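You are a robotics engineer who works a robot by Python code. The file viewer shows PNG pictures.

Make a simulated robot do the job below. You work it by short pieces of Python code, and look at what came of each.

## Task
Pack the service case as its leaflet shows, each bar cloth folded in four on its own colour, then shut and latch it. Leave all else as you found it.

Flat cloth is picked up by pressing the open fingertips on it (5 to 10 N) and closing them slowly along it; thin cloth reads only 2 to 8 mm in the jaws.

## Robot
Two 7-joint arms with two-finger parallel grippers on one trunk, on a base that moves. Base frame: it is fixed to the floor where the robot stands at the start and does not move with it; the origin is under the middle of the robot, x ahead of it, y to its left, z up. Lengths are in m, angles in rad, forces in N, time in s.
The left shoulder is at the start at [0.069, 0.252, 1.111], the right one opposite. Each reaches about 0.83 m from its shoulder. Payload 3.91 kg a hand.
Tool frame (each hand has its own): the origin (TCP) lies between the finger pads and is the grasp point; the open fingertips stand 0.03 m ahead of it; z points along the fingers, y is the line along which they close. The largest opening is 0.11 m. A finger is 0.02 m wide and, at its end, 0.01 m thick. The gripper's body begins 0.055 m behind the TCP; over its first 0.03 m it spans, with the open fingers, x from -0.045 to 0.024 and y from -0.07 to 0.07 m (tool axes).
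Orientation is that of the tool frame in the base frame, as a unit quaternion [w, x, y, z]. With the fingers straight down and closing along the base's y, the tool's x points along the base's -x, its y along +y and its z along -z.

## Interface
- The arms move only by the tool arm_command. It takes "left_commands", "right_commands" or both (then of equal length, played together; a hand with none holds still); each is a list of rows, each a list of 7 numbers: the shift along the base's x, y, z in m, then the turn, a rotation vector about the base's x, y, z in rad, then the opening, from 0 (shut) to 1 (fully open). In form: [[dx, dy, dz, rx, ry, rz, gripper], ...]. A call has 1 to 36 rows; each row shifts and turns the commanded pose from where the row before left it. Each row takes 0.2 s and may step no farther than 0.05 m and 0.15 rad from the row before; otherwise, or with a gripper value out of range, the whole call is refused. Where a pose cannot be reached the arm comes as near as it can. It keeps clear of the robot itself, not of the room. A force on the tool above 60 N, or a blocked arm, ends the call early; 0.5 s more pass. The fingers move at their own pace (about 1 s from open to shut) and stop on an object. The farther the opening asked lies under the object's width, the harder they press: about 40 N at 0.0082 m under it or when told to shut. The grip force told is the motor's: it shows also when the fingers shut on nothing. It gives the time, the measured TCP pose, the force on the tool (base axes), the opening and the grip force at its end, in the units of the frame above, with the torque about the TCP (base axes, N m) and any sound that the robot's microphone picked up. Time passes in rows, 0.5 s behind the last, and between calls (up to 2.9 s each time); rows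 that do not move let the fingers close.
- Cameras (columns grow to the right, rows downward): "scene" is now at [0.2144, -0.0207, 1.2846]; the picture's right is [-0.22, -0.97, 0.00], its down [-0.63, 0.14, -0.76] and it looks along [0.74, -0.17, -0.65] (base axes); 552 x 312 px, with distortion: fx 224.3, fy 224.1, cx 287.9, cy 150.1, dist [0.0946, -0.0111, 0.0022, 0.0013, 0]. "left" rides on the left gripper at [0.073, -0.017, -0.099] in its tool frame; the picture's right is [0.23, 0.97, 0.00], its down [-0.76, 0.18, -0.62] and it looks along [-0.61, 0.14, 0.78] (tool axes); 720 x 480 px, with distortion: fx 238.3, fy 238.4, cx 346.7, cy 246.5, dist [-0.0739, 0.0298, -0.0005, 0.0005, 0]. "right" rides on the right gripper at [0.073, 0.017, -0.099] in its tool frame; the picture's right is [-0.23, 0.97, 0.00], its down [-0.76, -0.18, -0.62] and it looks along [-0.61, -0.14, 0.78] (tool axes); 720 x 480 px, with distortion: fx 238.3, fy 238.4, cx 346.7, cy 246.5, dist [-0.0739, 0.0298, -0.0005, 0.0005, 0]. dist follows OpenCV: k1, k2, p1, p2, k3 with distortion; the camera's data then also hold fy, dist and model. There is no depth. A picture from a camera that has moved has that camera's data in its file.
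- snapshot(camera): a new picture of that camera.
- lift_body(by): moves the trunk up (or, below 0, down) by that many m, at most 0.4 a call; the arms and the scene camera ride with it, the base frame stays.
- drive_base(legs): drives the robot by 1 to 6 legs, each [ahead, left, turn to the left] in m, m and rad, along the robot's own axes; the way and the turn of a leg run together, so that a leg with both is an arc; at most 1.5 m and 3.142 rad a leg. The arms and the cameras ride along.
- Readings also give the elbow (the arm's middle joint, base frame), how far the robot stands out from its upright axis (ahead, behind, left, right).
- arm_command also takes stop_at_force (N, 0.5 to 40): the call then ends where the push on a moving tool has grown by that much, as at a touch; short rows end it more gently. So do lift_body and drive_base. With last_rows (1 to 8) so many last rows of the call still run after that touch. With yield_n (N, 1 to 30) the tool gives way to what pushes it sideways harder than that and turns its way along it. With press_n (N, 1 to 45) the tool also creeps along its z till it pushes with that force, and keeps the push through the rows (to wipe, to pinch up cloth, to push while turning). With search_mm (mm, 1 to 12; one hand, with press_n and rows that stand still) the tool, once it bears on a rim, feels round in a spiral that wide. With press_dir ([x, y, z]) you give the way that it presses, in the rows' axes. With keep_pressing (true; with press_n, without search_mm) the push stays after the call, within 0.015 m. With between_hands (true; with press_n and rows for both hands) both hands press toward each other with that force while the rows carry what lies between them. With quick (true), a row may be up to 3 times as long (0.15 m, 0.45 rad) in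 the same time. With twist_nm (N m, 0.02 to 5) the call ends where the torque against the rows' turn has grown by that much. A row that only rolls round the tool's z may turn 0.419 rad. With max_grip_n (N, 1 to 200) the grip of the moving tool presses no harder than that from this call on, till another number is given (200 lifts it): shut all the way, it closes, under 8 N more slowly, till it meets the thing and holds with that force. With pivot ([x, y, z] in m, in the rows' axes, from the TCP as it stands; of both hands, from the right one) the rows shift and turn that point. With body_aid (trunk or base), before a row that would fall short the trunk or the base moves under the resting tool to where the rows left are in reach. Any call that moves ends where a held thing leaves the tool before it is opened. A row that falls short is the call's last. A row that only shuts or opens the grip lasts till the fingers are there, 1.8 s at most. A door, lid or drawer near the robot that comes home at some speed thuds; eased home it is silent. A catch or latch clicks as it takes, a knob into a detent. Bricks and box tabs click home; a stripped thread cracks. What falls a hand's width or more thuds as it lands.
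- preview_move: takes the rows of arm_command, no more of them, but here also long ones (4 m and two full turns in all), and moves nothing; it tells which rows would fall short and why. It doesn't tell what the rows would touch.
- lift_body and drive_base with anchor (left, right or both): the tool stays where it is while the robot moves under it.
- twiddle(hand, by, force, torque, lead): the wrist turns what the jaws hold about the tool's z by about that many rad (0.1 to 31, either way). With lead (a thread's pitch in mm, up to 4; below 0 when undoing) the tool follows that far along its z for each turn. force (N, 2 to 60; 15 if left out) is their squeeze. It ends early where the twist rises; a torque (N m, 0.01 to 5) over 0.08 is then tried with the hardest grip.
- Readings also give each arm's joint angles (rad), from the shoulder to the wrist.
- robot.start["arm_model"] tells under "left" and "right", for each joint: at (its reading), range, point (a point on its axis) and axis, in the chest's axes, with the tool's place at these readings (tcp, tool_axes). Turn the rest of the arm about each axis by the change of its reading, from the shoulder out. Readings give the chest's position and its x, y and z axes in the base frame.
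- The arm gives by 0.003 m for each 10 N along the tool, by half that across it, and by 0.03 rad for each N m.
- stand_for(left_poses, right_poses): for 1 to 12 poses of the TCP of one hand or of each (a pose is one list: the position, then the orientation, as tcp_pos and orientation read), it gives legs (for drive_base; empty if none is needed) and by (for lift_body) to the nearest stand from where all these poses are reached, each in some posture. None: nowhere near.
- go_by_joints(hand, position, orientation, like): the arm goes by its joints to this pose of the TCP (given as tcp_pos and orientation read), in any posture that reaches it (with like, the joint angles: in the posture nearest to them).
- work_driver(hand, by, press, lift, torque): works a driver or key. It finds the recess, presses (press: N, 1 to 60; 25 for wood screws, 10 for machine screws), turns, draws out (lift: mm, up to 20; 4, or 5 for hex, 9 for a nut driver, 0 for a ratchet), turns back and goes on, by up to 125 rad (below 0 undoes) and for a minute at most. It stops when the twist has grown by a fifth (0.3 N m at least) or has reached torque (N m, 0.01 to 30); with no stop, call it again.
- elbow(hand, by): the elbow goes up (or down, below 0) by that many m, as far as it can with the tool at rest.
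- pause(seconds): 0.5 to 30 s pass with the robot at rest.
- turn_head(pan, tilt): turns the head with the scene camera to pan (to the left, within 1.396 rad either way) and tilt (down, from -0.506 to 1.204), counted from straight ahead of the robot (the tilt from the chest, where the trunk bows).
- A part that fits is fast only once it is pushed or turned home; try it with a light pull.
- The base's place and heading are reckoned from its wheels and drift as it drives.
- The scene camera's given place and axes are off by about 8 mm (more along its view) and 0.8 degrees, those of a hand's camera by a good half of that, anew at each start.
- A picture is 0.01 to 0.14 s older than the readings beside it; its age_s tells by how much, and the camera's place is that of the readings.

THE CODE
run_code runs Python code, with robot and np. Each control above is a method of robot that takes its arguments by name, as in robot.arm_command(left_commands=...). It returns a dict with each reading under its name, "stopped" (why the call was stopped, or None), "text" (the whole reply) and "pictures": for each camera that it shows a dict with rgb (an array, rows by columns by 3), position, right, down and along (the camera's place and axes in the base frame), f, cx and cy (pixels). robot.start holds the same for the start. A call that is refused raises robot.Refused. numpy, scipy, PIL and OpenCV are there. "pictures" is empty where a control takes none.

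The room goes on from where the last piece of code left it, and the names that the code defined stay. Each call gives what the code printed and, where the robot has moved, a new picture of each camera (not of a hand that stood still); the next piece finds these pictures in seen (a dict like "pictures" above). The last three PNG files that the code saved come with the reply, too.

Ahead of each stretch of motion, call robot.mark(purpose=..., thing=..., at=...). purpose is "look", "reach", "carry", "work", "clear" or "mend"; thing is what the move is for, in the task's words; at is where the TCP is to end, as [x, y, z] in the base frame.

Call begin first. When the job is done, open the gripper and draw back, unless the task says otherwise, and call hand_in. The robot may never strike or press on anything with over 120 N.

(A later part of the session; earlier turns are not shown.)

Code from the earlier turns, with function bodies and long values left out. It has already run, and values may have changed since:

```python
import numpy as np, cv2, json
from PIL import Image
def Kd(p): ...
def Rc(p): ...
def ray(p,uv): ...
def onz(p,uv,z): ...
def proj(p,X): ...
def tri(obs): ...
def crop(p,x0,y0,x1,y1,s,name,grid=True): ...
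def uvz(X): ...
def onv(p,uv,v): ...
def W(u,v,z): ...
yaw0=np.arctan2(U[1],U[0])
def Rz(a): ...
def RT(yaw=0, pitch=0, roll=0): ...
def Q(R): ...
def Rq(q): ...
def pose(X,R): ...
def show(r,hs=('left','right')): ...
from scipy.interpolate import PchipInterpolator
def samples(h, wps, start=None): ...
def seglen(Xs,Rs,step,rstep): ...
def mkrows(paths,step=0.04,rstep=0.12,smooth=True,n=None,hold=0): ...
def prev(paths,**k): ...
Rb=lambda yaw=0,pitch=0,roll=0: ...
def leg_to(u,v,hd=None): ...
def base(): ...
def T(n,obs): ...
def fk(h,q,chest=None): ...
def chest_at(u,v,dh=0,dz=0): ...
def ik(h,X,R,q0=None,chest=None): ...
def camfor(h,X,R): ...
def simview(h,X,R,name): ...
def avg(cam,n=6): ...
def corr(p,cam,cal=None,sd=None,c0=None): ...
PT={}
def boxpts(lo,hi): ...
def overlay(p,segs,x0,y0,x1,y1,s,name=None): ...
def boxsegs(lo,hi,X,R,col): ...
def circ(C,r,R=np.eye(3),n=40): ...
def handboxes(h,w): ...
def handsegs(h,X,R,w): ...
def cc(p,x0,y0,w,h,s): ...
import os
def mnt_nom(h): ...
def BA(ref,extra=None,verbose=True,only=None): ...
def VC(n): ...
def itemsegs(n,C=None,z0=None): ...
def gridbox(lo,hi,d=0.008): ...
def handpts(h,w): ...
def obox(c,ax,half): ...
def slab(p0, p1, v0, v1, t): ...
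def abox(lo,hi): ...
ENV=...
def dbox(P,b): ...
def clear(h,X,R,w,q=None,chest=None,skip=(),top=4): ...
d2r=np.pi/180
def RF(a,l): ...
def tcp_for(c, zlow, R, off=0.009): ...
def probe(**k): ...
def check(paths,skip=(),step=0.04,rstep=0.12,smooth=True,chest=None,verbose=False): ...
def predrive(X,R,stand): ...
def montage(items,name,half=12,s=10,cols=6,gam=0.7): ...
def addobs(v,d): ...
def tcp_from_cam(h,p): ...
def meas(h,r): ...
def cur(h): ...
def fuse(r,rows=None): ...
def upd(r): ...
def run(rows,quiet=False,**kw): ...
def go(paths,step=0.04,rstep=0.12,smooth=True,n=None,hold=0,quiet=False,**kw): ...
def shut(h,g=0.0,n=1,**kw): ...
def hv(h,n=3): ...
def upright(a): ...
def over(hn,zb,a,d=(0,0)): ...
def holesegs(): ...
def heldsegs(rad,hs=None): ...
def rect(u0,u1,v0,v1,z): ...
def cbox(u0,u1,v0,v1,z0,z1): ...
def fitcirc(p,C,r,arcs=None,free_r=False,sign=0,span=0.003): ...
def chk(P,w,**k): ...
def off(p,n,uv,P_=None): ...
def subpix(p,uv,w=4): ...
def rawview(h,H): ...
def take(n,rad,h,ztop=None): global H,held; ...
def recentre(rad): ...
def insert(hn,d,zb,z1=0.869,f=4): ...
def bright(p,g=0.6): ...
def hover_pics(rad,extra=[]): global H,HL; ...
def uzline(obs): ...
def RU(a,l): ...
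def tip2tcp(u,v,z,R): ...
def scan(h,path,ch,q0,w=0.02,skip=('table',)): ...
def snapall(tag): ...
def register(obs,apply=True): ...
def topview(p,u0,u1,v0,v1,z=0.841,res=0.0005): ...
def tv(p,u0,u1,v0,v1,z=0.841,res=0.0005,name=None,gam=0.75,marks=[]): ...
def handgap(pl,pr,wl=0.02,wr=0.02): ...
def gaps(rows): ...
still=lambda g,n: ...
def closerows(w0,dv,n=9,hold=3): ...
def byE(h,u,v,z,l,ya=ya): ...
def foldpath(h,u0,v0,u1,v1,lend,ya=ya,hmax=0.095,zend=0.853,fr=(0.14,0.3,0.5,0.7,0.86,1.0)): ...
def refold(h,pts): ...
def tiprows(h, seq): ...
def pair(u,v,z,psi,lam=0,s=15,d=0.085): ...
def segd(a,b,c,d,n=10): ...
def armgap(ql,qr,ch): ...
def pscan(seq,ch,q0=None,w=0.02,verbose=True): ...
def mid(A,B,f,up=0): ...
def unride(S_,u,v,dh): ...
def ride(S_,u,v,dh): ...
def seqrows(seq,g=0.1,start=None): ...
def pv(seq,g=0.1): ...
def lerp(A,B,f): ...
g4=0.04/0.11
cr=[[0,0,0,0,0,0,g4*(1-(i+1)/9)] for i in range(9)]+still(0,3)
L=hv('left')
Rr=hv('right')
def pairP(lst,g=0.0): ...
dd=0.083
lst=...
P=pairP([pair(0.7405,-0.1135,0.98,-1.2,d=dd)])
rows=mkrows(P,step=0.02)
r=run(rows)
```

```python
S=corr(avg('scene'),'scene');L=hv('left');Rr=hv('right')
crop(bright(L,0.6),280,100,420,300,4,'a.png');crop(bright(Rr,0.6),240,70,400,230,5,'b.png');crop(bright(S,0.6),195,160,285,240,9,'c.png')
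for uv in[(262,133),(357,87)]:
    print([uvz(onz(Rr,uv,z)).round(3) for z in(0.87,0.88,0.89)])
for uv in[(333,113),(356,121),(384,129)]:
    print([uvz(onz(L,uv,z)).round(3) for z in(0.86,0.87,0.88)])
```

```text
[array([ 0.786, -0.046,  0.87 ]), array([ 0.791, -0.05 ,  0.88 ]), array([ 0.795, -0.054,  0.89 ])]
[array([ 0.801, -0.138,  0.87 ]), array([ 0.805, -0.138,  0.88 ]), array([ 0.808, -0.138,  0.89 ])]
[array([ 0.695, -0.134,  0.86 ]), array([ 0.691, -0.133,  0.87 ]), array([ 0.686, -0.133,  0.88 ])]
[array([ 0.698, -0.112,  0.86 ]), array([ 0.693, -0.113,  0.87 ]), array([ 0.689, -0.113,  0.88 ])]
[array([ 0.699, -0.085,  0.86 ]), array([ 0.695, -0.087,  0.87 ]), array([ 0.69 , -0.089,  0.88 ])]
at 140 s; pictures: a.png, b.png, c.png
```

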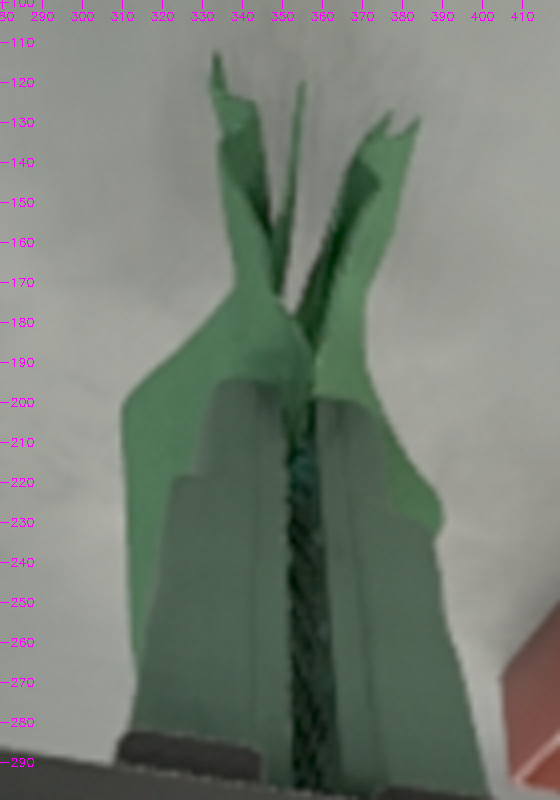

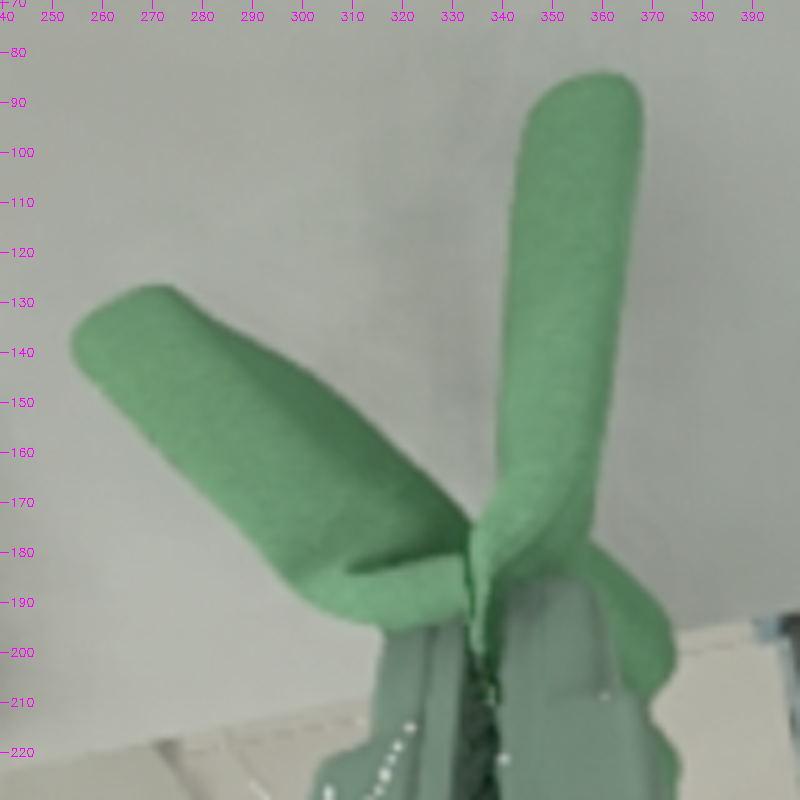

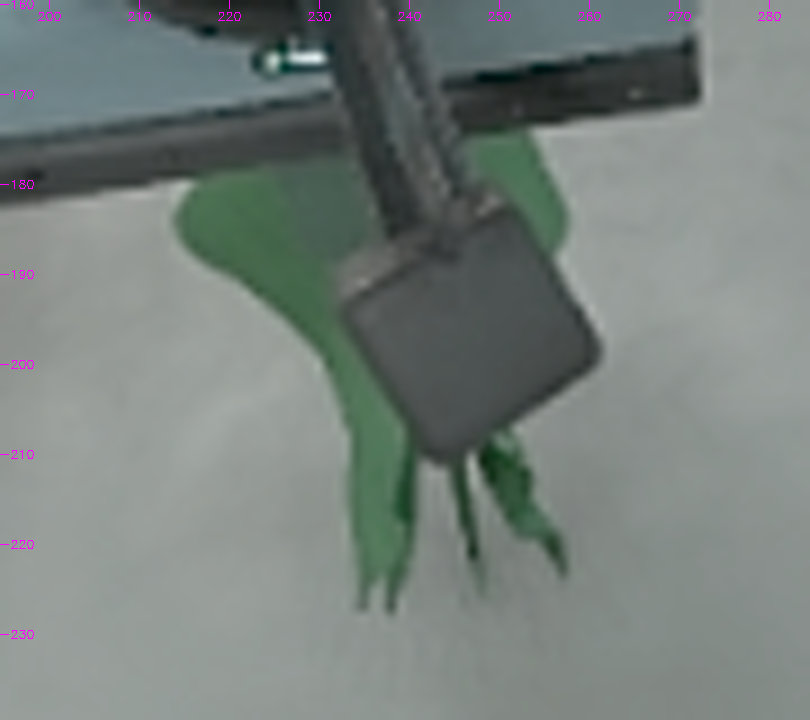

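```python
bu,bv,bh=0.345,0.235,-0.2
dd=0.082
post=pair(0.83,0.125,1.045,-90.9,30,d=dd)
preD=unride(post,bu,bv,bh)
print({h:uvz(preD[h][0]) for h in preD})
c=uvz((preD['left'][0]+0.03*preD['left'][1][:,2]+preD['right'][0]+0.03*preD['right'][1][:,2])/2);print(c)
lst=[pair(0.735,-0.114,1.01,-12,3,d=dd),pair(0.72,-0.12,1.04,-45,15,d=dd),preD]
P=pairP(lst);rows=mkrows(P,step=0.025,rstep=0.11);print(gaps(rows));prev(P,step=0.025,rstep=0.11)
q,_=pscan(lst,None,verbose=False)
drape=[post,pair(0.87,0.125,0.99,-90.9,35,d=dd),pair(0.915,0.125,0.96,-90.9,35,d=dd),pair(0.88,0.125,0.91,-90.9,30,d=dd),pair(0.835,0.125,0.862,-90.9,20,d=dd)]
pscan(drape,chest_at(bu,bv,bh),q0=q)
print(pv(lst+[unride(s,bu,bv,bh) for s in drape[1:]]))
```

```text
{'left': array([ 0.6834, -0.0804,  1.0701]), 'right': array([ 0.7029, -0.176 ,  1.0701])}
[ 0.7073 -0.1253  1.045 ]
[(0.043, 0.197), (0.042, 0.196), (0.041, 0.195), (0.041, 0.195), (0.041, 0.195), (0.041, 0.196), (0.042, 0.196), (0.042, 0.196), (0.041, 0.195), (0.041, 0.195), (0.041, 0.195), (0.041, 0.195), (0.041, 0.196), (0.042, 0.196)]
rows 14
every row is in reach
  l [0.816 0.174 1.07 ] [ 2.26  0.45 -1.37  2.08  1.28 -1.59  0.16] 0.0 0.0 [(0.148, 'fing', 'steel')]
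  r [0.815 0.076 1.07 ] [ 2.67  0.61 -1.87  2.06 -1.53  0.97  2.81] 0.0 0.0 [(0.138, 'fing', 'cR')]
     gap (0.042, 0.196) [np.float64(0.196), np.float64(0.189), np.float64(0.189), np.float64(0.16)]
  l [0.854 0.174 1.014] [ 2.16  0.47 -1.49  2.07  1.05 -1.49  0.13] 0.0 0.0 [(0.098, 'fing', 'lid')]
  r [0.853 0.077 1.014] [ 2.54  0.57 -1.94  2.02 -1.81  0.87  2.91] 0.0 0.0 [(0.084, 'fing', 'cR')]
     gap (0.042, 0.196) [np.float64(0.196), np.float64(0.189), np.float64(0.189), np.float64(0.16)]
  l [0.899 0.174 0.984] [ 2.11  0.49 -1.53  1.94  0.99 -1.38  0.03] 0.0 0.0 [(0.047, 'fing', 'lid')]
  r [0.898 0.077 0.984] [ 2.45  0.5  -1.97  1.85 -1.83  0.8   2.83] 0.0 0.0 [(0.048, 'fing', 'lid')]
     gap (0.042, 0.196) [np.float64(0.196), np.float64(0.189), np.float64(0.189), np.float64(0.16)]
  l [0.866 0.174 0.935] [ 2.03  0.48 -1.57  2.    0.97 -1.37  0.12] 0.0 0.0 [(0.033, 'fing', 'div')]
  r [0.865 0.076 0.935] [ 2.4   0.51 -2.01  1.93 -1.88  0.8   2.91] 0.0 0.0 [(0.025, 'fing', 'cR')]
     gap (0.042, 0.196) [np.float64(0.196), np.float64(0.189), np.float64(0.189), np.float64(0.16)]
  l [0.826 0.174 0.889] [ 1.94  0.48 -1.58  2.02  1.05 -1.35  0.16] 0.0 0.0 [(0.012, 'fing', 'foam')]
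  r [0.824 0.076 0.889] [ 2.34  0.52 -2.04  1.97 -1.77  0.82  2.88] 0.0 0.0 [(0.012, 'fing', 'cR')]
     gap (0.042, 0.196) [np.float64(0.196), np.float64(0.189), np.float64(0.189), np.float64(0.16)]
every row is in reach
at 140 s; pictures: scene
```

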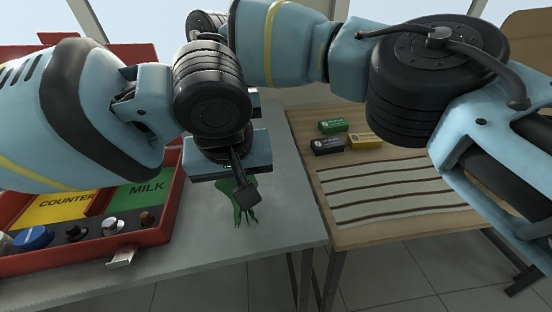

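```python
def pairpar():
    (Xl,Rl),(Xr,Rr_)=cur('left'),cur('right');a=uvz(Xl+0.03*Rl[:,2]);b=uvz(Xr+0.03*Rr_[:,2]);c=(a+b)/2;e=b-a
    psi=np.degrees(np.arctan2(e[1],e[0]));zm=uvz(Rl[:,2]+Rr_[:,2]);n=np.array([-np.sin(psi*d2r),np.cos(psi*d2r),0])
    s=np.degrees(np.arccos(Rl[:,2]@Rr_[:,2]))/2
    return [*c,psi,np.degrees(np.arctan2(zm@n,-zm[2])),s,np.linalg.norm(e)]
def pairseq(pars,step=0.025,rstep=6.5,start=None,n=None,ease=False):
    A=np.array([start if start is not None else pairpar()]+[list(p) for p in pars],float)
    D=np.diff(A,axis=0);l=np.maximum(np.maximum(np.linalg.norm(D[:,:3],axis=1),abs(D[:,6])/2)/step,np.linalg.norm(D[:,3:6],axis=1)/rstep);l=np.maximum(l,1e-3)
    s=np.r_[0,np.cumsum(l)];N=n or int(np.ceil(s[-1]));t=np.linspace(0,s[-1],N+1)
    if ease: t=np.r_[0,t[1]*0.35,t[1:]]
    Y=PchipInterpolator(s,A)(t[1:])
    return [pair(*y) for y in Y]
def pairrows(pars,g=0.0,**k):
    seq=pairseq(pars,**k);rows=seqrows(seq,0.0)
    gs=np.interp(np.linspace(0,1,len(seq)+1)[1:],np.linspace(0,1,len(g)),g) if np.ndim(g) else [g]*len(seq)
    for h in rows:
        for w,x in zip(rows[h],gs): w[6]=float(x)
    return rows
def pvr(rows):
    t=robot.preview_move(**{h+'_commands':v for h,v in rows.items()})['text'];print(len(list(rows.values())[0]),'rows:',t);return 'every row' in t
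print(np.round(pairpar(),3))
psi0=-90.9+np.degrees(base()[1]-bh)
rows=pairrows([(0.735,-0.114,1.01,-12,3,15,0.081),(0.72,-0.12,1.04,-45,15,15,0.08),(c[0],c[1],1.045,psi0,30,15,0.08)])
if pvr(rows):
    robot.mark(purpose='carry',thing='green bar cloth',at=[float(x) for x in post['right'][0]])
    r=run(rows)
    if not r['stopped'] and min(r['left_grip_width'],r['right_grip_width'])>0.002:
        r=upd(robot.drive_base(legs=[leg_to(bu,bv,yaw0+bh)]));show(r);print(base(),np.round(pairpar(),3))
```

```text
[ 0.74  -0.113  0.977 -1.719  0.154 14.976  0.085]
13 rows: every row is in reach
t 142.8 stopped: None
left uvz [ 0.6848 -0.0824  1.0722] z-ax [ 0.5207 -0.1546 -0.8396] y-ax [0.8512 0.1689 0.4969] F [0.6 0.  0.2] T [-0.    0.01  0.05] w 0.0028 gf 40.3
   q [2.269, 0.44, -1.396, 2.065, 1.292, -1.569, 0.159] elbow [0.5803 0.2514 1.1814]
right uvz [ 0.703  -0.1739  1.0671] z-ax [ 0.4212  0.3537 -0.8352] y-ax [-0.8496 -0.1683 -0.4998] F [ 0.1 -0.1 -0.1] T [-0.02  0.05  0.05] w 0.0031 gf 40.3
   q [2.705, 0.586, -1.937, 2.059, -1.527, 0.915, 2.829] elbow [ 0.5279 -0.5315  1.2794]
  > left joints allow a turn about the tool's z of: [3.142, -2.967]
  > right joints allow a turn about the tool's z of: [0.175, -5.76]
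   est left [ 0.6846 -0.0818  1.0709] meanF 
   est right [ 0.7028 -0.1748  1.0685] meanF 
t 146.9 stopped: None
left uvz [0.8171 0.1584 1.0717] z-ax [ 0.4738 -0.2663 -0.8394] y-ax [ 0.8675 -0.0229  0.4969] F [-0.4  0.8  0.3] T [-0.03  0.01  0.08] w 0.0028 gf 39.8
   q [2.267, 0.44, -1.396, 2.066, 1.29, -1.569, 0.161] elbow [0.7868 0.5088 1.1803]
right uvz [0.8157 0.066  1.067 ] z-ax [ 0.4886  0.2518 -0.8354] y-ax [-0.8658  0.0217 -0.4999] F [ 0.6 -0.8 -0.4] T [-0.07  0.02  0.  ] w 0.0031 gf 40.0
   q [2.705, 0.586, -1.937, 2.058, -1.527, 0.915, 2.827] elbow [ 0.5643 -0.2434  1.2789]
(array([0.3453, 0.2226]), np.float64(-0.20613245429393579)) [  0.83    0.111   1.044 -91.449  29.933  14.974   0.079]
at 147 s; pictures: scene, right, left
```

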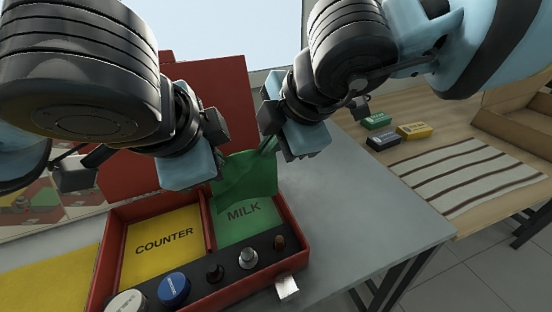

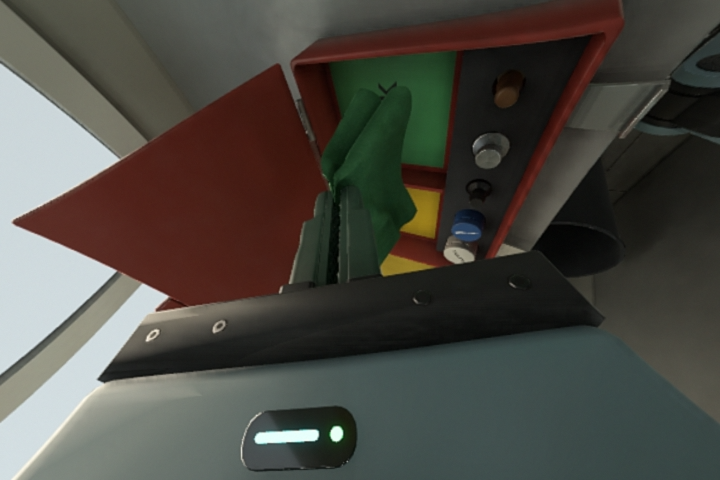

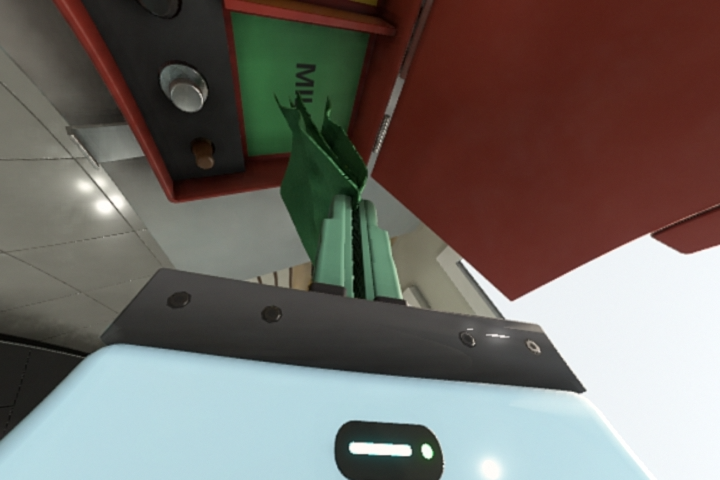

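```python
snapall('g2')
items=[('Sg2',n) for n in['foamBR','ybFL','gbFR','ybFR','ybBL','yNR','yFR','lidTR']]+[('Rg2',n) for n in['gbFR','gbBR','lidTR','lidBR','ybFR']]+[('Lg2',n) for n in['gbFR','lidTR','lidBR','ybFR','foamBR']]
montage(items,'a.png',half=10,s=9,cols=6)
S=VC('Sg2');L=VC('Lg2');Rr=VC('Rg2')
crop(bright(S,0.6),195,135,305,235,8,'b.png')
crop(bright(L,0.6),250,80,400,280,4,'c1.png');crop(bright(Rr,0.6),300,70,450,270,4,'c2.png')
Image.fromarray(np.hstack([np.array(Image.open('c1.png')),np.array(Image.open('c2.png'))])).save('c.png')
import os;os.remove('c1.png');os.remove('c2.png')
```

```text
Traceback (most recent call last):
  File "code119", line 3, in <module>
    montage(items,'a.png',half=10,s=9,cols=6)
    ~~~~~~~^^^^^^^^^^^^^^^^^^^^^^^^^^^^^^^^^^
  File "code35", line 12, in montage
    t=(255*(t/max(t.max(),1))**gam).astype(np.uint8)
                  ~~~~~^^
ValueError: zero-size array to reduction operation maximum which has no identity
at 147 s; pictures: none, as the robot has not moved
```

```python
def inview(v,n):
    p=VC(v);uv=proj(p,PT[n])[0];H,Wd=p['rgb'].shape[:2]
    return 3<uv[0]<Wd-3 and 3<uv[1]<H-3 and (PT[n]-p['position'])@p['along']>0.02
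items=[it for it in items if inview(*it)]
montage(items,'a.png',half=10,s=9,cols=6)
S=VC('Sg2');L=VC('Lg2');Rr=VC('Rg2')
crop(bright(S,0.6),195,135,305,235,8,'b.png')
def crop2(specs,name):
    ims=[]
    for p,x0,y0,x1,y1,s in specs:
        crop(p,x0,y0,x1,y1,s,'/tmp/_c.jpg');ims.append(np.array(Image.open('/tmp/_c.jpg')))
    H=max(i.shape[0] for i in ims)
    Image.fromarray(np.hstack([np.pad(i,((0,H-i.shape[0]),(0,0),(0,0))) for i in ims])).save(name)
crop2([(bright(L,0.6),250,80,400,280,4),(bright(Rr,0.6),300,70,450,270,4)],'c.png')
```

```text
at 147 s; pictures: a.png, b.png, c.png
```

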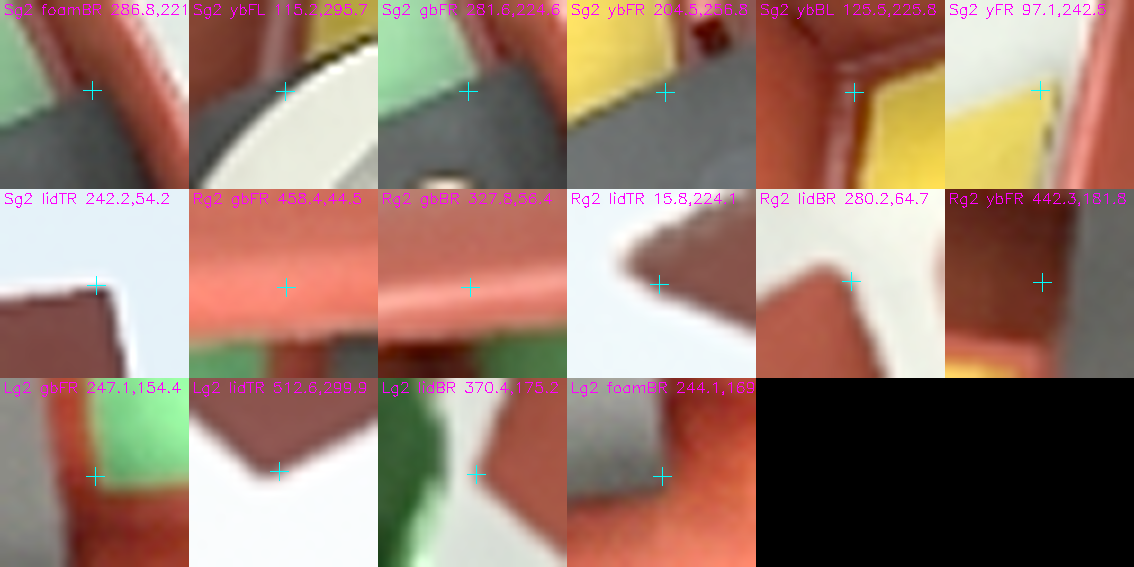

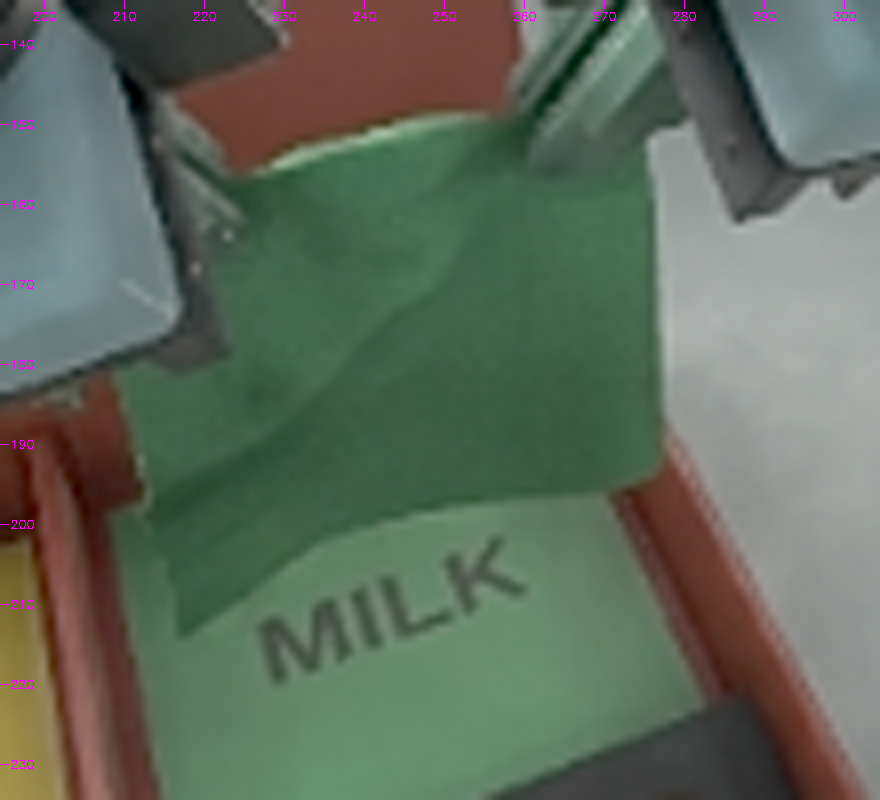

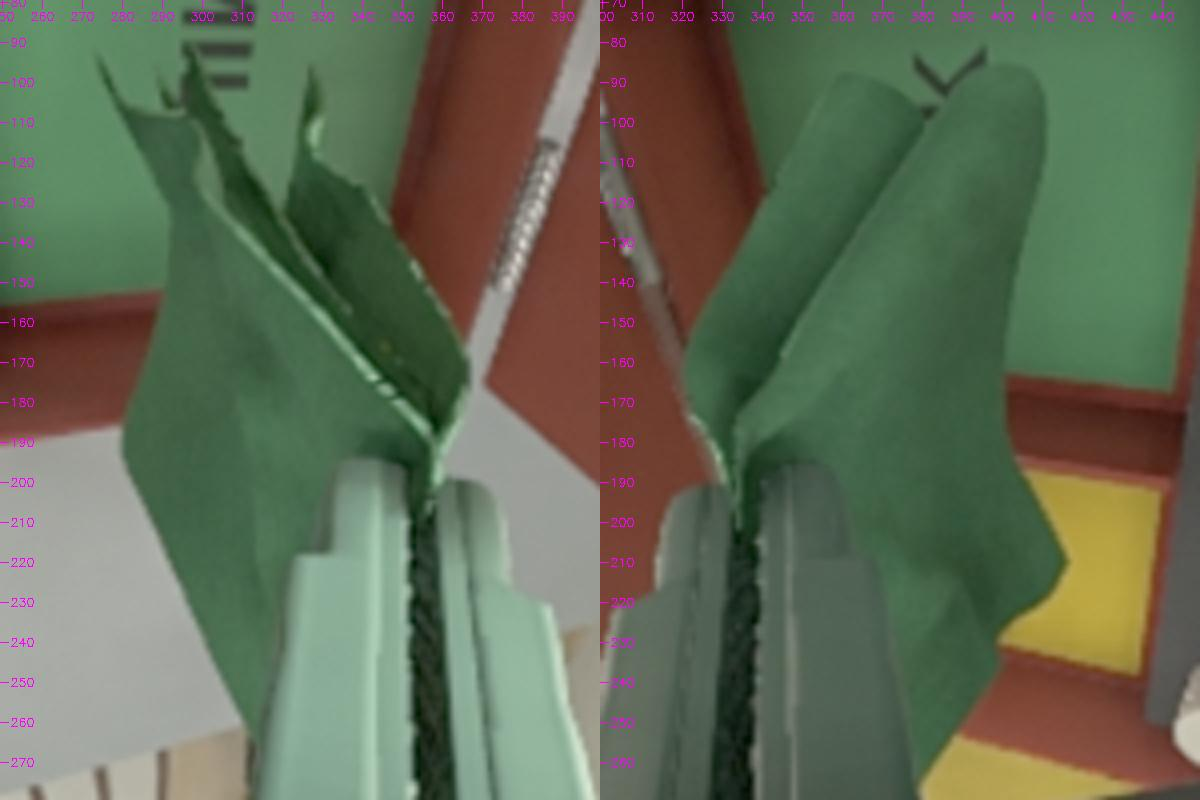

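```python
register([('Sg2','lidTR',(243.7,54.4)),('Sg2','yFR',(98.7,241.6)),('Sg2','ybBL',(127.6,225.6)),('Rg2','lidTR',(11.5,222)),('Rg2','lidBR',(278,62.8)),('Lg2','gbFR',(247.6,156.1)),('Lg2','lidTR',(511.2,301.1)),('Lg2','lidBR',(370.8,175.5))])
for n in['gbFR','gbBR','ybFR','ybFL','ybBL','foamBR','lidBR','lidTR']: print(n,uvz(PT[n]))
for obs in[[(S,(216.7,214)),(L,(273.5,92))],[(S,(277,193)),(L,(280,192)),(Rr,(403,86))]]:
    X,e=tri(obs);print(uvz(X),e)
for p,uv in[(L,(289,97)),(L,(297,90)),(L,(327,95)),(Rr,(362,87)),(Rr,(403,86))]:
    print(uv,[uvz(onz(p,uv,z)).round(3) for z in(0.925,0.935,0.945)])
print(np.round(pairpar(),4))
print({k:uvz(W(*ENV[k][0])) for k in('cR','div','cB','foam')})
```

```text
drift [ 0.5109 -2.2645  0.    ] 0.0016342747752232582 res [-0.7 -0.4 -0.3  0.5 -1.  -0.2 -0.5  0.1  0.8 -0.2  0.2 -0.2  0.5 -0.8 -0.4  0.7]
gbFR [0.8022 0.0554 0.847 ]
gbBR [0.941  0.0518 0.8471]
ybFR [0.8048 0.2156 0.847 ]
ybFL [0.8069 0.3549 0.847 ]
ybBL [0.9476 0.3532 0.8469]
foamBR [0.7936 0.0467 0.8645]
lidBR [0.9639 0.0372 0.9018]
lidTR [1.0304 0.0362 1.1391]
[0.813  0.1746 0.9447] [0.1, 0.2]
[0.8245 0.0565 0.9249] [0.6, 3.0, 3.8]
(289, 97) [array([0.831, 0.162, 0.925]), array([0.828, 0.166, 0.935]), array([0.824, 0.171, 0.945])]
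(297, 90) [array([0.838, 0.167, 0.925]), array([0.834, 0.172, 0.935]), array([0.83 , 0.176, 0.945])]
(327, 95) [array([0.865, 0.163, 0.925]), array([0.86 , 0.168, 0.935]), array([0.855, 0.172, 0.945])]
(362, 87) [array([0.863, 0.056, 0.925]), array([0.858, 0.052, 0.935]), array([0.852, 0.048, 0.945])]
(403, 86) [array([0.827, 0.057, 0.925]), array([0.824, 0.053, 0.935]), array([0.82 , 0.049, 0.945])]
[  0.8298   0.111    1.0435 -91.4488  29.933   14.9736   0.0792]
{'cR': array([0.8311, 0.0429, 0.8685]), 'div': array([0.8733, 0.2031, 0.859 ]), 'cB': array([0.9548, 0.2025, 0.8685]), 'foam': array([0.7548, 0.2052, 0.8525])}
at 147 s; pictures: none, as the robot has not moved
```

```python
pars=[(0.872,0.120,1.02,-90.9,34,15,0.08),(0.897,0.122,0.99,-90.9,37,15,0.08),(0.925,0.122,0.973,-90.9,39,15,0.08),(0.946,0.122,0.967,-90.9,40,15,0.08)]
rows=pairrows(pars,step=0.018)
pscan([pair(*p) for p in pars[-2:]],None,w=0.004)
if pvr(rows):
    robot.mark(purpose='carry',thing='green bar cloth',at=[float(x) for x in pair(*pars[-1])['right'][0]])
    r=run(rows);print(np.round(pairpar(),4))
    S=corr(avg('scene'),'scene');L=hv('left');Rr=hv('right')
    crop2([(bright(L,0.6),230,70,400,280,3.4),(bright(Rr,0.6),300,60,470,270,3.4)],'c.png')
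```

```text
l [0.908 0.17  0.996] [ 2.13  0.51 -1.57  1.96  0.94 -1.36  0.05] 0.0 0.0 [(0.046, 'fing', 'lid')]
  r [0.906 0.075 0.996] [ 2.49  0.46 -2.01  1.85 -1.91  0.75  2.92] 0.0 0.0 [(0.048, 'fing', 'lid')]
     gap (0.04, 0.194) [np.float64(0.194), np.float64(0.187), np.float64(0.187), np.float64(0.158)]
  l [0.928 0.17  0.989] [ 2.12  0.51 -1.58  1.91  0.91 -1.32  0.01] 0.0 0.0 [(0.025, 'fing', 'lid')]
  r [0.927 0.075 0.989] [ 2.46  0.43 -2.01  1.77 -1.92  0.72  2.88] 0.0 0.0 [(0.027, 'fing', 'lid')]
     gap (0.04, 0.194) [np.float64(0.194), np.float64(0.187), np.float64(0.187), np.float64(0.158)]
8 rows: every row is in reach
t 149.9 stopped: None
left uvz [0.9282 0.1689 0.9896] z-ax [ 0.6187 -0.269  -0.7381] y-ax [ 0.7644 -0.0108  0.6447] F [-0.2  1.1  0. ] T [-0.05  0.05  0.02] w 0.0028 gf 40.4
   q [2.114, 0.51, -1.569, 1.906, 0.911, -1.325, 0.007] elbow [0.7921 0.5293 1.1268]
right uvz [0.9264 0.0739 0.9917] z-ax [ 0.6204  0.2513 -0.7429] y-ax [-0.7684  0.0056 -0.6399] F [ 0.8 -0.7 -0.2] T [-0.    0.01  0.  ] w 0.0031 gf 39.7
   q [2.428, 0.44, -1.97, 1.766, -1.909, 0.752, 2.847] elbow [ 0.6304 -0.2111  1.2094]
  > left joints allow a turn about the tool's z of: [3.491, -4.189]
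  > right joints allow a turn about the tool's z of: [0.175, -6.109]
   est left [0.9283 0.1696 0.9898] meanF 
   est right [0.9268 0.074  0.99  ] meanF 
[  0.9461   0.1215   0.9677 -91.0126  39.9666  15.0184   0.0801]
at 150 s; pictures: scene, right, left, c.png
```

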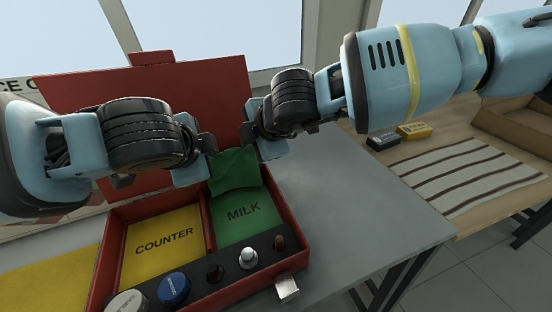

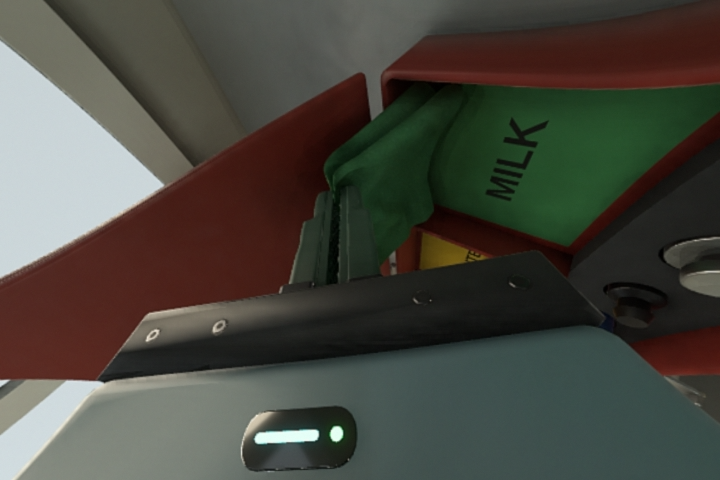

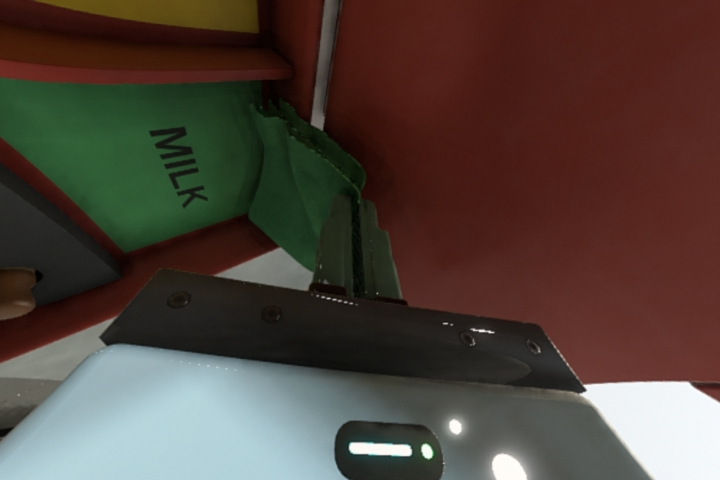

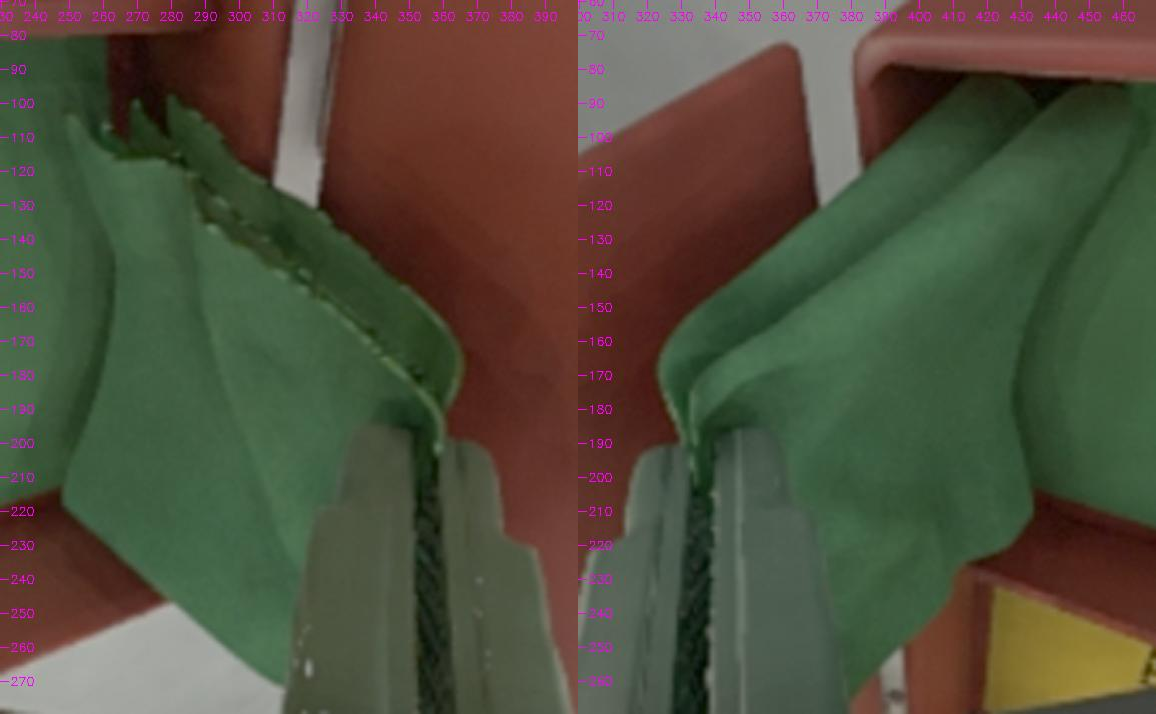

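```python
print(uvz(onz(L,(248,211),0.852)),uvz(onz(L,(250,103),0.866)),uvz(onz(L,(280,97),0.856)))
pars=[(0.926,0.122,0.956,-90.9,40,15,0.08),(0.897,0.122,0.942,-90.9,40,15,0.08),(0.864,0.122,0.917,-90.9,37,15,0.08),(0.842,0.122,0.888,-90.9,29,15,0.081),(0.831,0.122,0.863,-90.9,21,15,0.082)]
rows=pairrows(pars,step=0.016)
pscan([pair(*p) for p in pars[-3:]],None,w=0.004)
for h in('left','right'): print(clear(h,*pair(*pars[-1])[h],0.004,top=5))
ok=pvr(rows)
```

```text
[0.919  0.0603 0.852 ] [0.929  0.1796 0.866 ] [0.9567 0.1764 0.856 ]
  l [0.847 0.17  0.94 ] [ 2.03  0.5  -1.62  2.13  0.82 -1.44  0.23] 0.0 0.0 [(0.041, 'fing', 'div')]
  r [0.846 0.075 0.94 ] [ 2.19  0.59 -1.79  2.07 -2.17  0.99  3.  ] 0.0 0.0 [(0.029, 'fing', 'cR')]
     gap (0.04, 0.194) [np.float64(0.194), np.float64(0.187), np.float64(0.187), np.float64(0.158)]
  l [0.829 0.17  0.913] [ 1.98  0.5  -1.61  2.12  0.91 -1.41  0.23] 0.0 0.0 [(0.027, 'fing', 'div')]
  r [0.827 0.074 0.913] [ 2.17  0.58 -1.81  2.05 -2.04  1.    2.96] 0.0 0.0 [(0.019, 'fing', 'cR')]
     gap (0.041, 0.195) [np.float64(0.195), np.float64(0.188), np.float64(0.188), np.float64(0.159)]
  l [0.821 0.171 0.89 ] [ 1.94  0.51 -1.6   2.07  1.02 -1.36  0.18] 0.0 0.0 [(0.016, 'fing', 'foam')]
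  r [0.82  0.073 0.89 ] [ 2.14  0.56 -1.81  1.99 -1.89  1.    2.87] 0.0 0.0 [(0.012, 'fing', 'cR')]
     gap (0.042, 0.196) [np.float64(0.196), np.float64(0.189), np.float64(0.189), np.float64(0.16)]
[(0.016, 'fing', 'foam'), (0.016, 'fing', 'table'), (0.018, 'body', 'black'), (0.02, 'fing', 'div'), (0.03, 'body', 'steel')]
[(0.012, 'fing', 'cR'), (0.015, 'body', 'cR'), (0.016, 'fing', 'foam'), (0.016, 'fing', 'table'), (0.028, 'body', 'brush')]
11 rows: every row is in reach
at 150 s; pictures: scene
```

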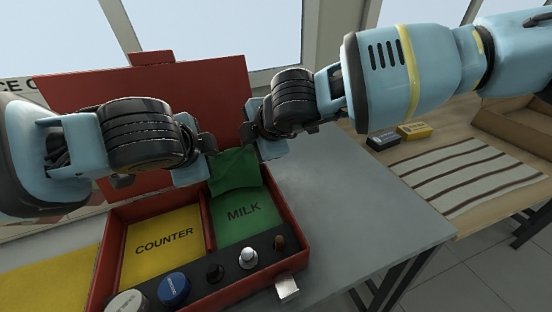

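```python
robot.mark(purpose='carry',thing='green bar cloth',at=[float(x) for x in pair(*pars[-1])['right'][0]])
r=run(rows);print(np.round(pairpar(),4))
S=corr(avg('scene'),'scene');L=hv('left');Rr=hv('right')
a=tv(L,0.77,0.97,0.0,0.24,z=0.855,gam=0.55,res=0.0004);b=tv(Rr,0.77,0.97,0.0,0.24,z=0.855,gam=0.55,res=0.0004)
Image.fromarray(np.hstack([a,b])).save('a.png')
```

```text
t 152.8 stopped: None
left uvz [0.8206 0.1722 0.8909] z-ax [ 0.3393 -0.2687 -0.9015] y-ax [ 0.9346 -0.0124  0.3555] F [-1.1 -0.9  0.2] T [ 0.   -0.01  0.  ] w 0.0028 gf 40.6
   q [1.936, 0.51, -1.59, 2.068, 1.019, -1.358, 0.18] elbow [0.7879 0.5288 1.0719]
right uvz [0.8202 0.0734 0.8901] z-ax [ 0.3487  0.2593 -0.9006] y-ax [-0.9337  0.013  -0.3578] F [ 1.3 -0.3  0.7] T [ 0.03 -0.04  0.  ] w 0.0026 gf 39.9
   q [1.955, 0.581, -1.597, 1.981, -1.955, 1.15, 2.796] elbow [ 0.6147 -0.2491  1.077 ]
  > left joints allow a turn about the tool's z of: [3.665, -3.491]
  > right joints allow a turn about the tool's z of: [0.873, -6.109]
   est left [0.8211 0.1714 0.8904] meanF 
   est right [0.8203 0.0734 0.8899] meanF 
[  0.8311   0.1222   0.8631 -90.3298  20.9538  15.1398   0.0823]
at 153 s; pictures: scene, right, left, a.png
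```

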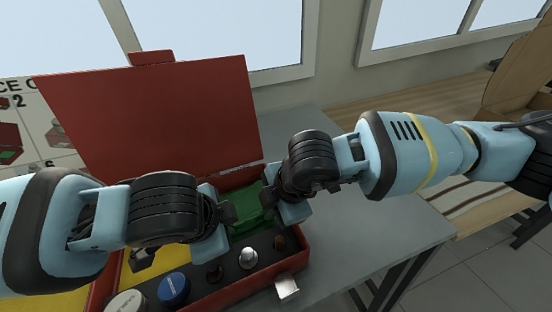

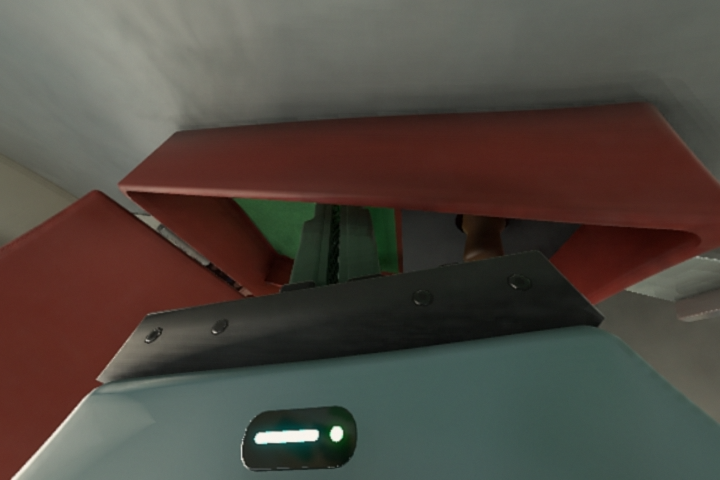

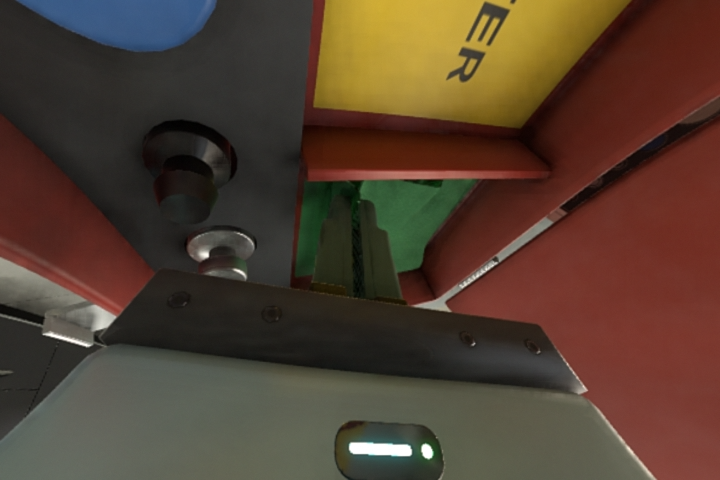

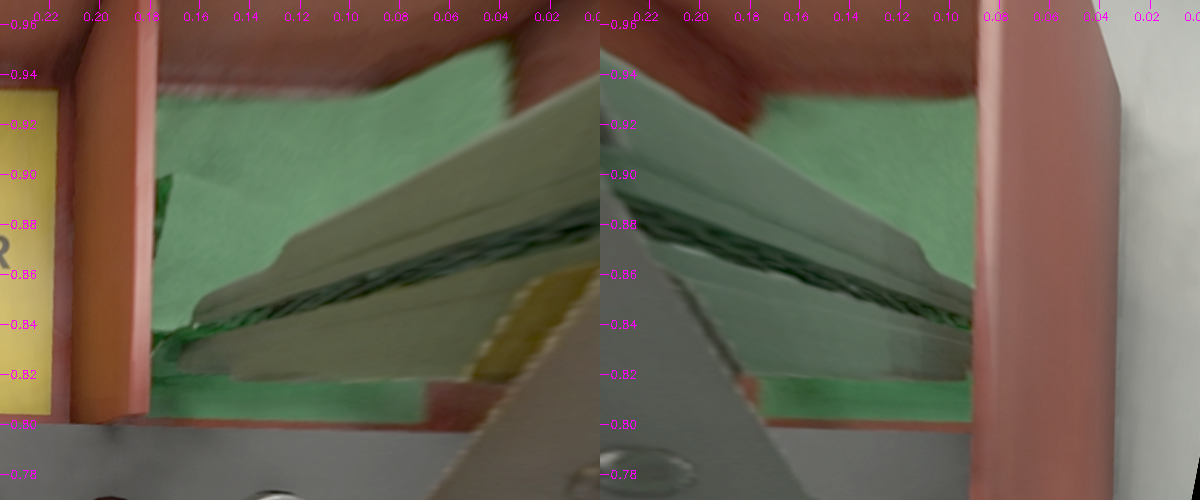

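```python
S=corr(avg('scene',10),'scene');L=hv('left',8)
crop2([(bright(S,0.55),200,170,300,250,7),(bright(L,0.5),290,160,500,290,3.5)],'a.png')
```

```text
at 153 s; pictures: a.png
```

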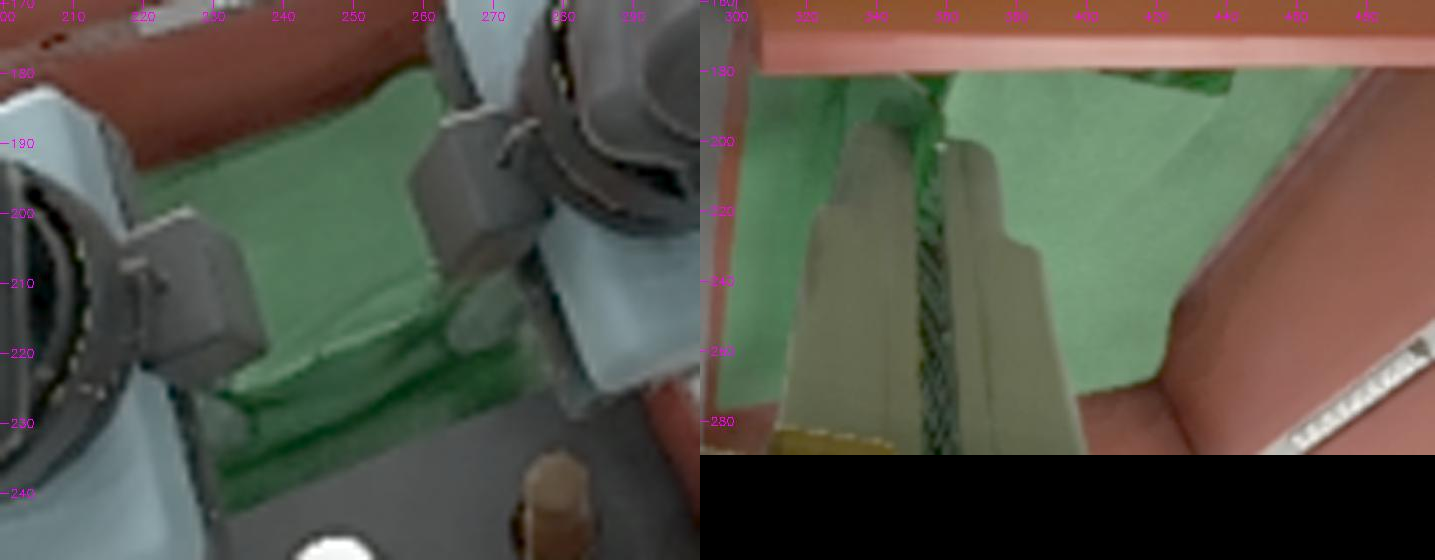

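```python
seq=[pair(0.829,0.122,0.863,-90.9,21,15,0.082),pair(0.827,0.122,0.864,-90.9,21,15,0.082),pair(0.825,0.122,0.867,-90.9,21,15,0.082),pair(0.821,0.122,0.876,-90.9,21,15,0.082),pair(0.814,0.122,0.893,-90.9,20,15,0.083),pair(0.806,0.122,0.918,-90.9,17,14,0.09),pair(0.798,0.122,0.945,-90.9,13,11,0.11),pair(0.792,0.122,0.965,-90.9,8,7,0.14)]
rows=seqrows(seq)
for h in rows:
    for w,g in zip(rows[h],[0.08,0.16,0.21,0.22,0.24,0.28,0.32,0.36]): w[6]=g
for S_,g in zip(seq,[0.08,0.16,0.21,0.22,0.24,0.28,0.32,0.36]): print([clear(h,*S_[h],g*0.11,top=1) for h in S_],handgap(S_['left'],S_['right']))
if pvr(rows):
    robot.mark(purpose='clear',thing='green bar cloth',at=[float(x) for x in seq[-1]['right'][0]])
    r=run(rows)
    S=corr(avg('scene'),'scene');L=hv('left');Rr=hv('right')
    Image.fromarray(np.hstack([tv(p,0.77,0.97,0.02,0.22,z=0.855,gam=0.55,res=0.00045) for p in(L,S,Rr)])).save('a.png')
```

```text
[[(0.011, 'fing', 'foam')], [(0.011, 'fing', 'foam')]] (0.042, 0.196)
[[(0.006, 'fing', 'foam')], [(0.005, 'fing', 'foam')]] (0.042, 0.196)
[[(0.006, 'fing', 'foam')], [(0.006, 'fing', 'foam')]] (0.042, 0.196)
[[(0.007, 'fing', 'foam')], [(0.007, 'fing', 'foam')]] (0.042, 0.196)
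[[(0.014, 'fing', 'steel')], [(0.016, 'fing', 'brush')]] (0.043, 0.197)
[[(0.023, 'fing', 'steel')], [(0.024, 'fing', 'cR')]] (0.046, 0.196)
[[(0.045, 'fing', 'black')], [(0.041, 'fing', 'cR')]] (0.056, 0.194)
[[(0.067, 'fing', 'black')], [(0.063, 'fing', 'cR')]] (0.073, 0.194)
8 rows: every row is in reach
t 154.9 stopped: None
left uvz [0.7911 0.1959 0.9943] z-ax [ 0.1305 -0.1251 -0.9835] y-ax [ 0.991  -0.0142  0.1333] F [ 0.1 -0.4  0.3] T [-0.    0.01 -0.04] w 0.0396 gf 0.0
   q [2.119, 0.492, -1.412, 2.025, 1.536, -1.614, 0.141] elbow [0.7895 0.5241 1.1314]
right uvz [0.7848 0.0499 0.9939] z-ax [ 0.1435  0.1175 -0.9826] y-ax [-0.9896  0.0154 -0.1427] F [-1.2  0.8 -0.1] T [ 0.01  0.   -0.02] w 0.0399 gf 0.0
   q [2.175, 0.565, -1.485, 1.955, -1.527, 1.503, 2.772] elbow [ 0.6183 -0.2472  1.1464]
  > left joints allow a turn about the tool's z of: [3.142, -2.793]
  > right joints allow a turn about the tool's z of: [0.175, -5.76]
   est left [0.79   0.1959 0.9941] meanF 
   est right [0.7862 0.0488 0.9942] meanF
at 155 s; pictures: scene, right, left, a.png
```

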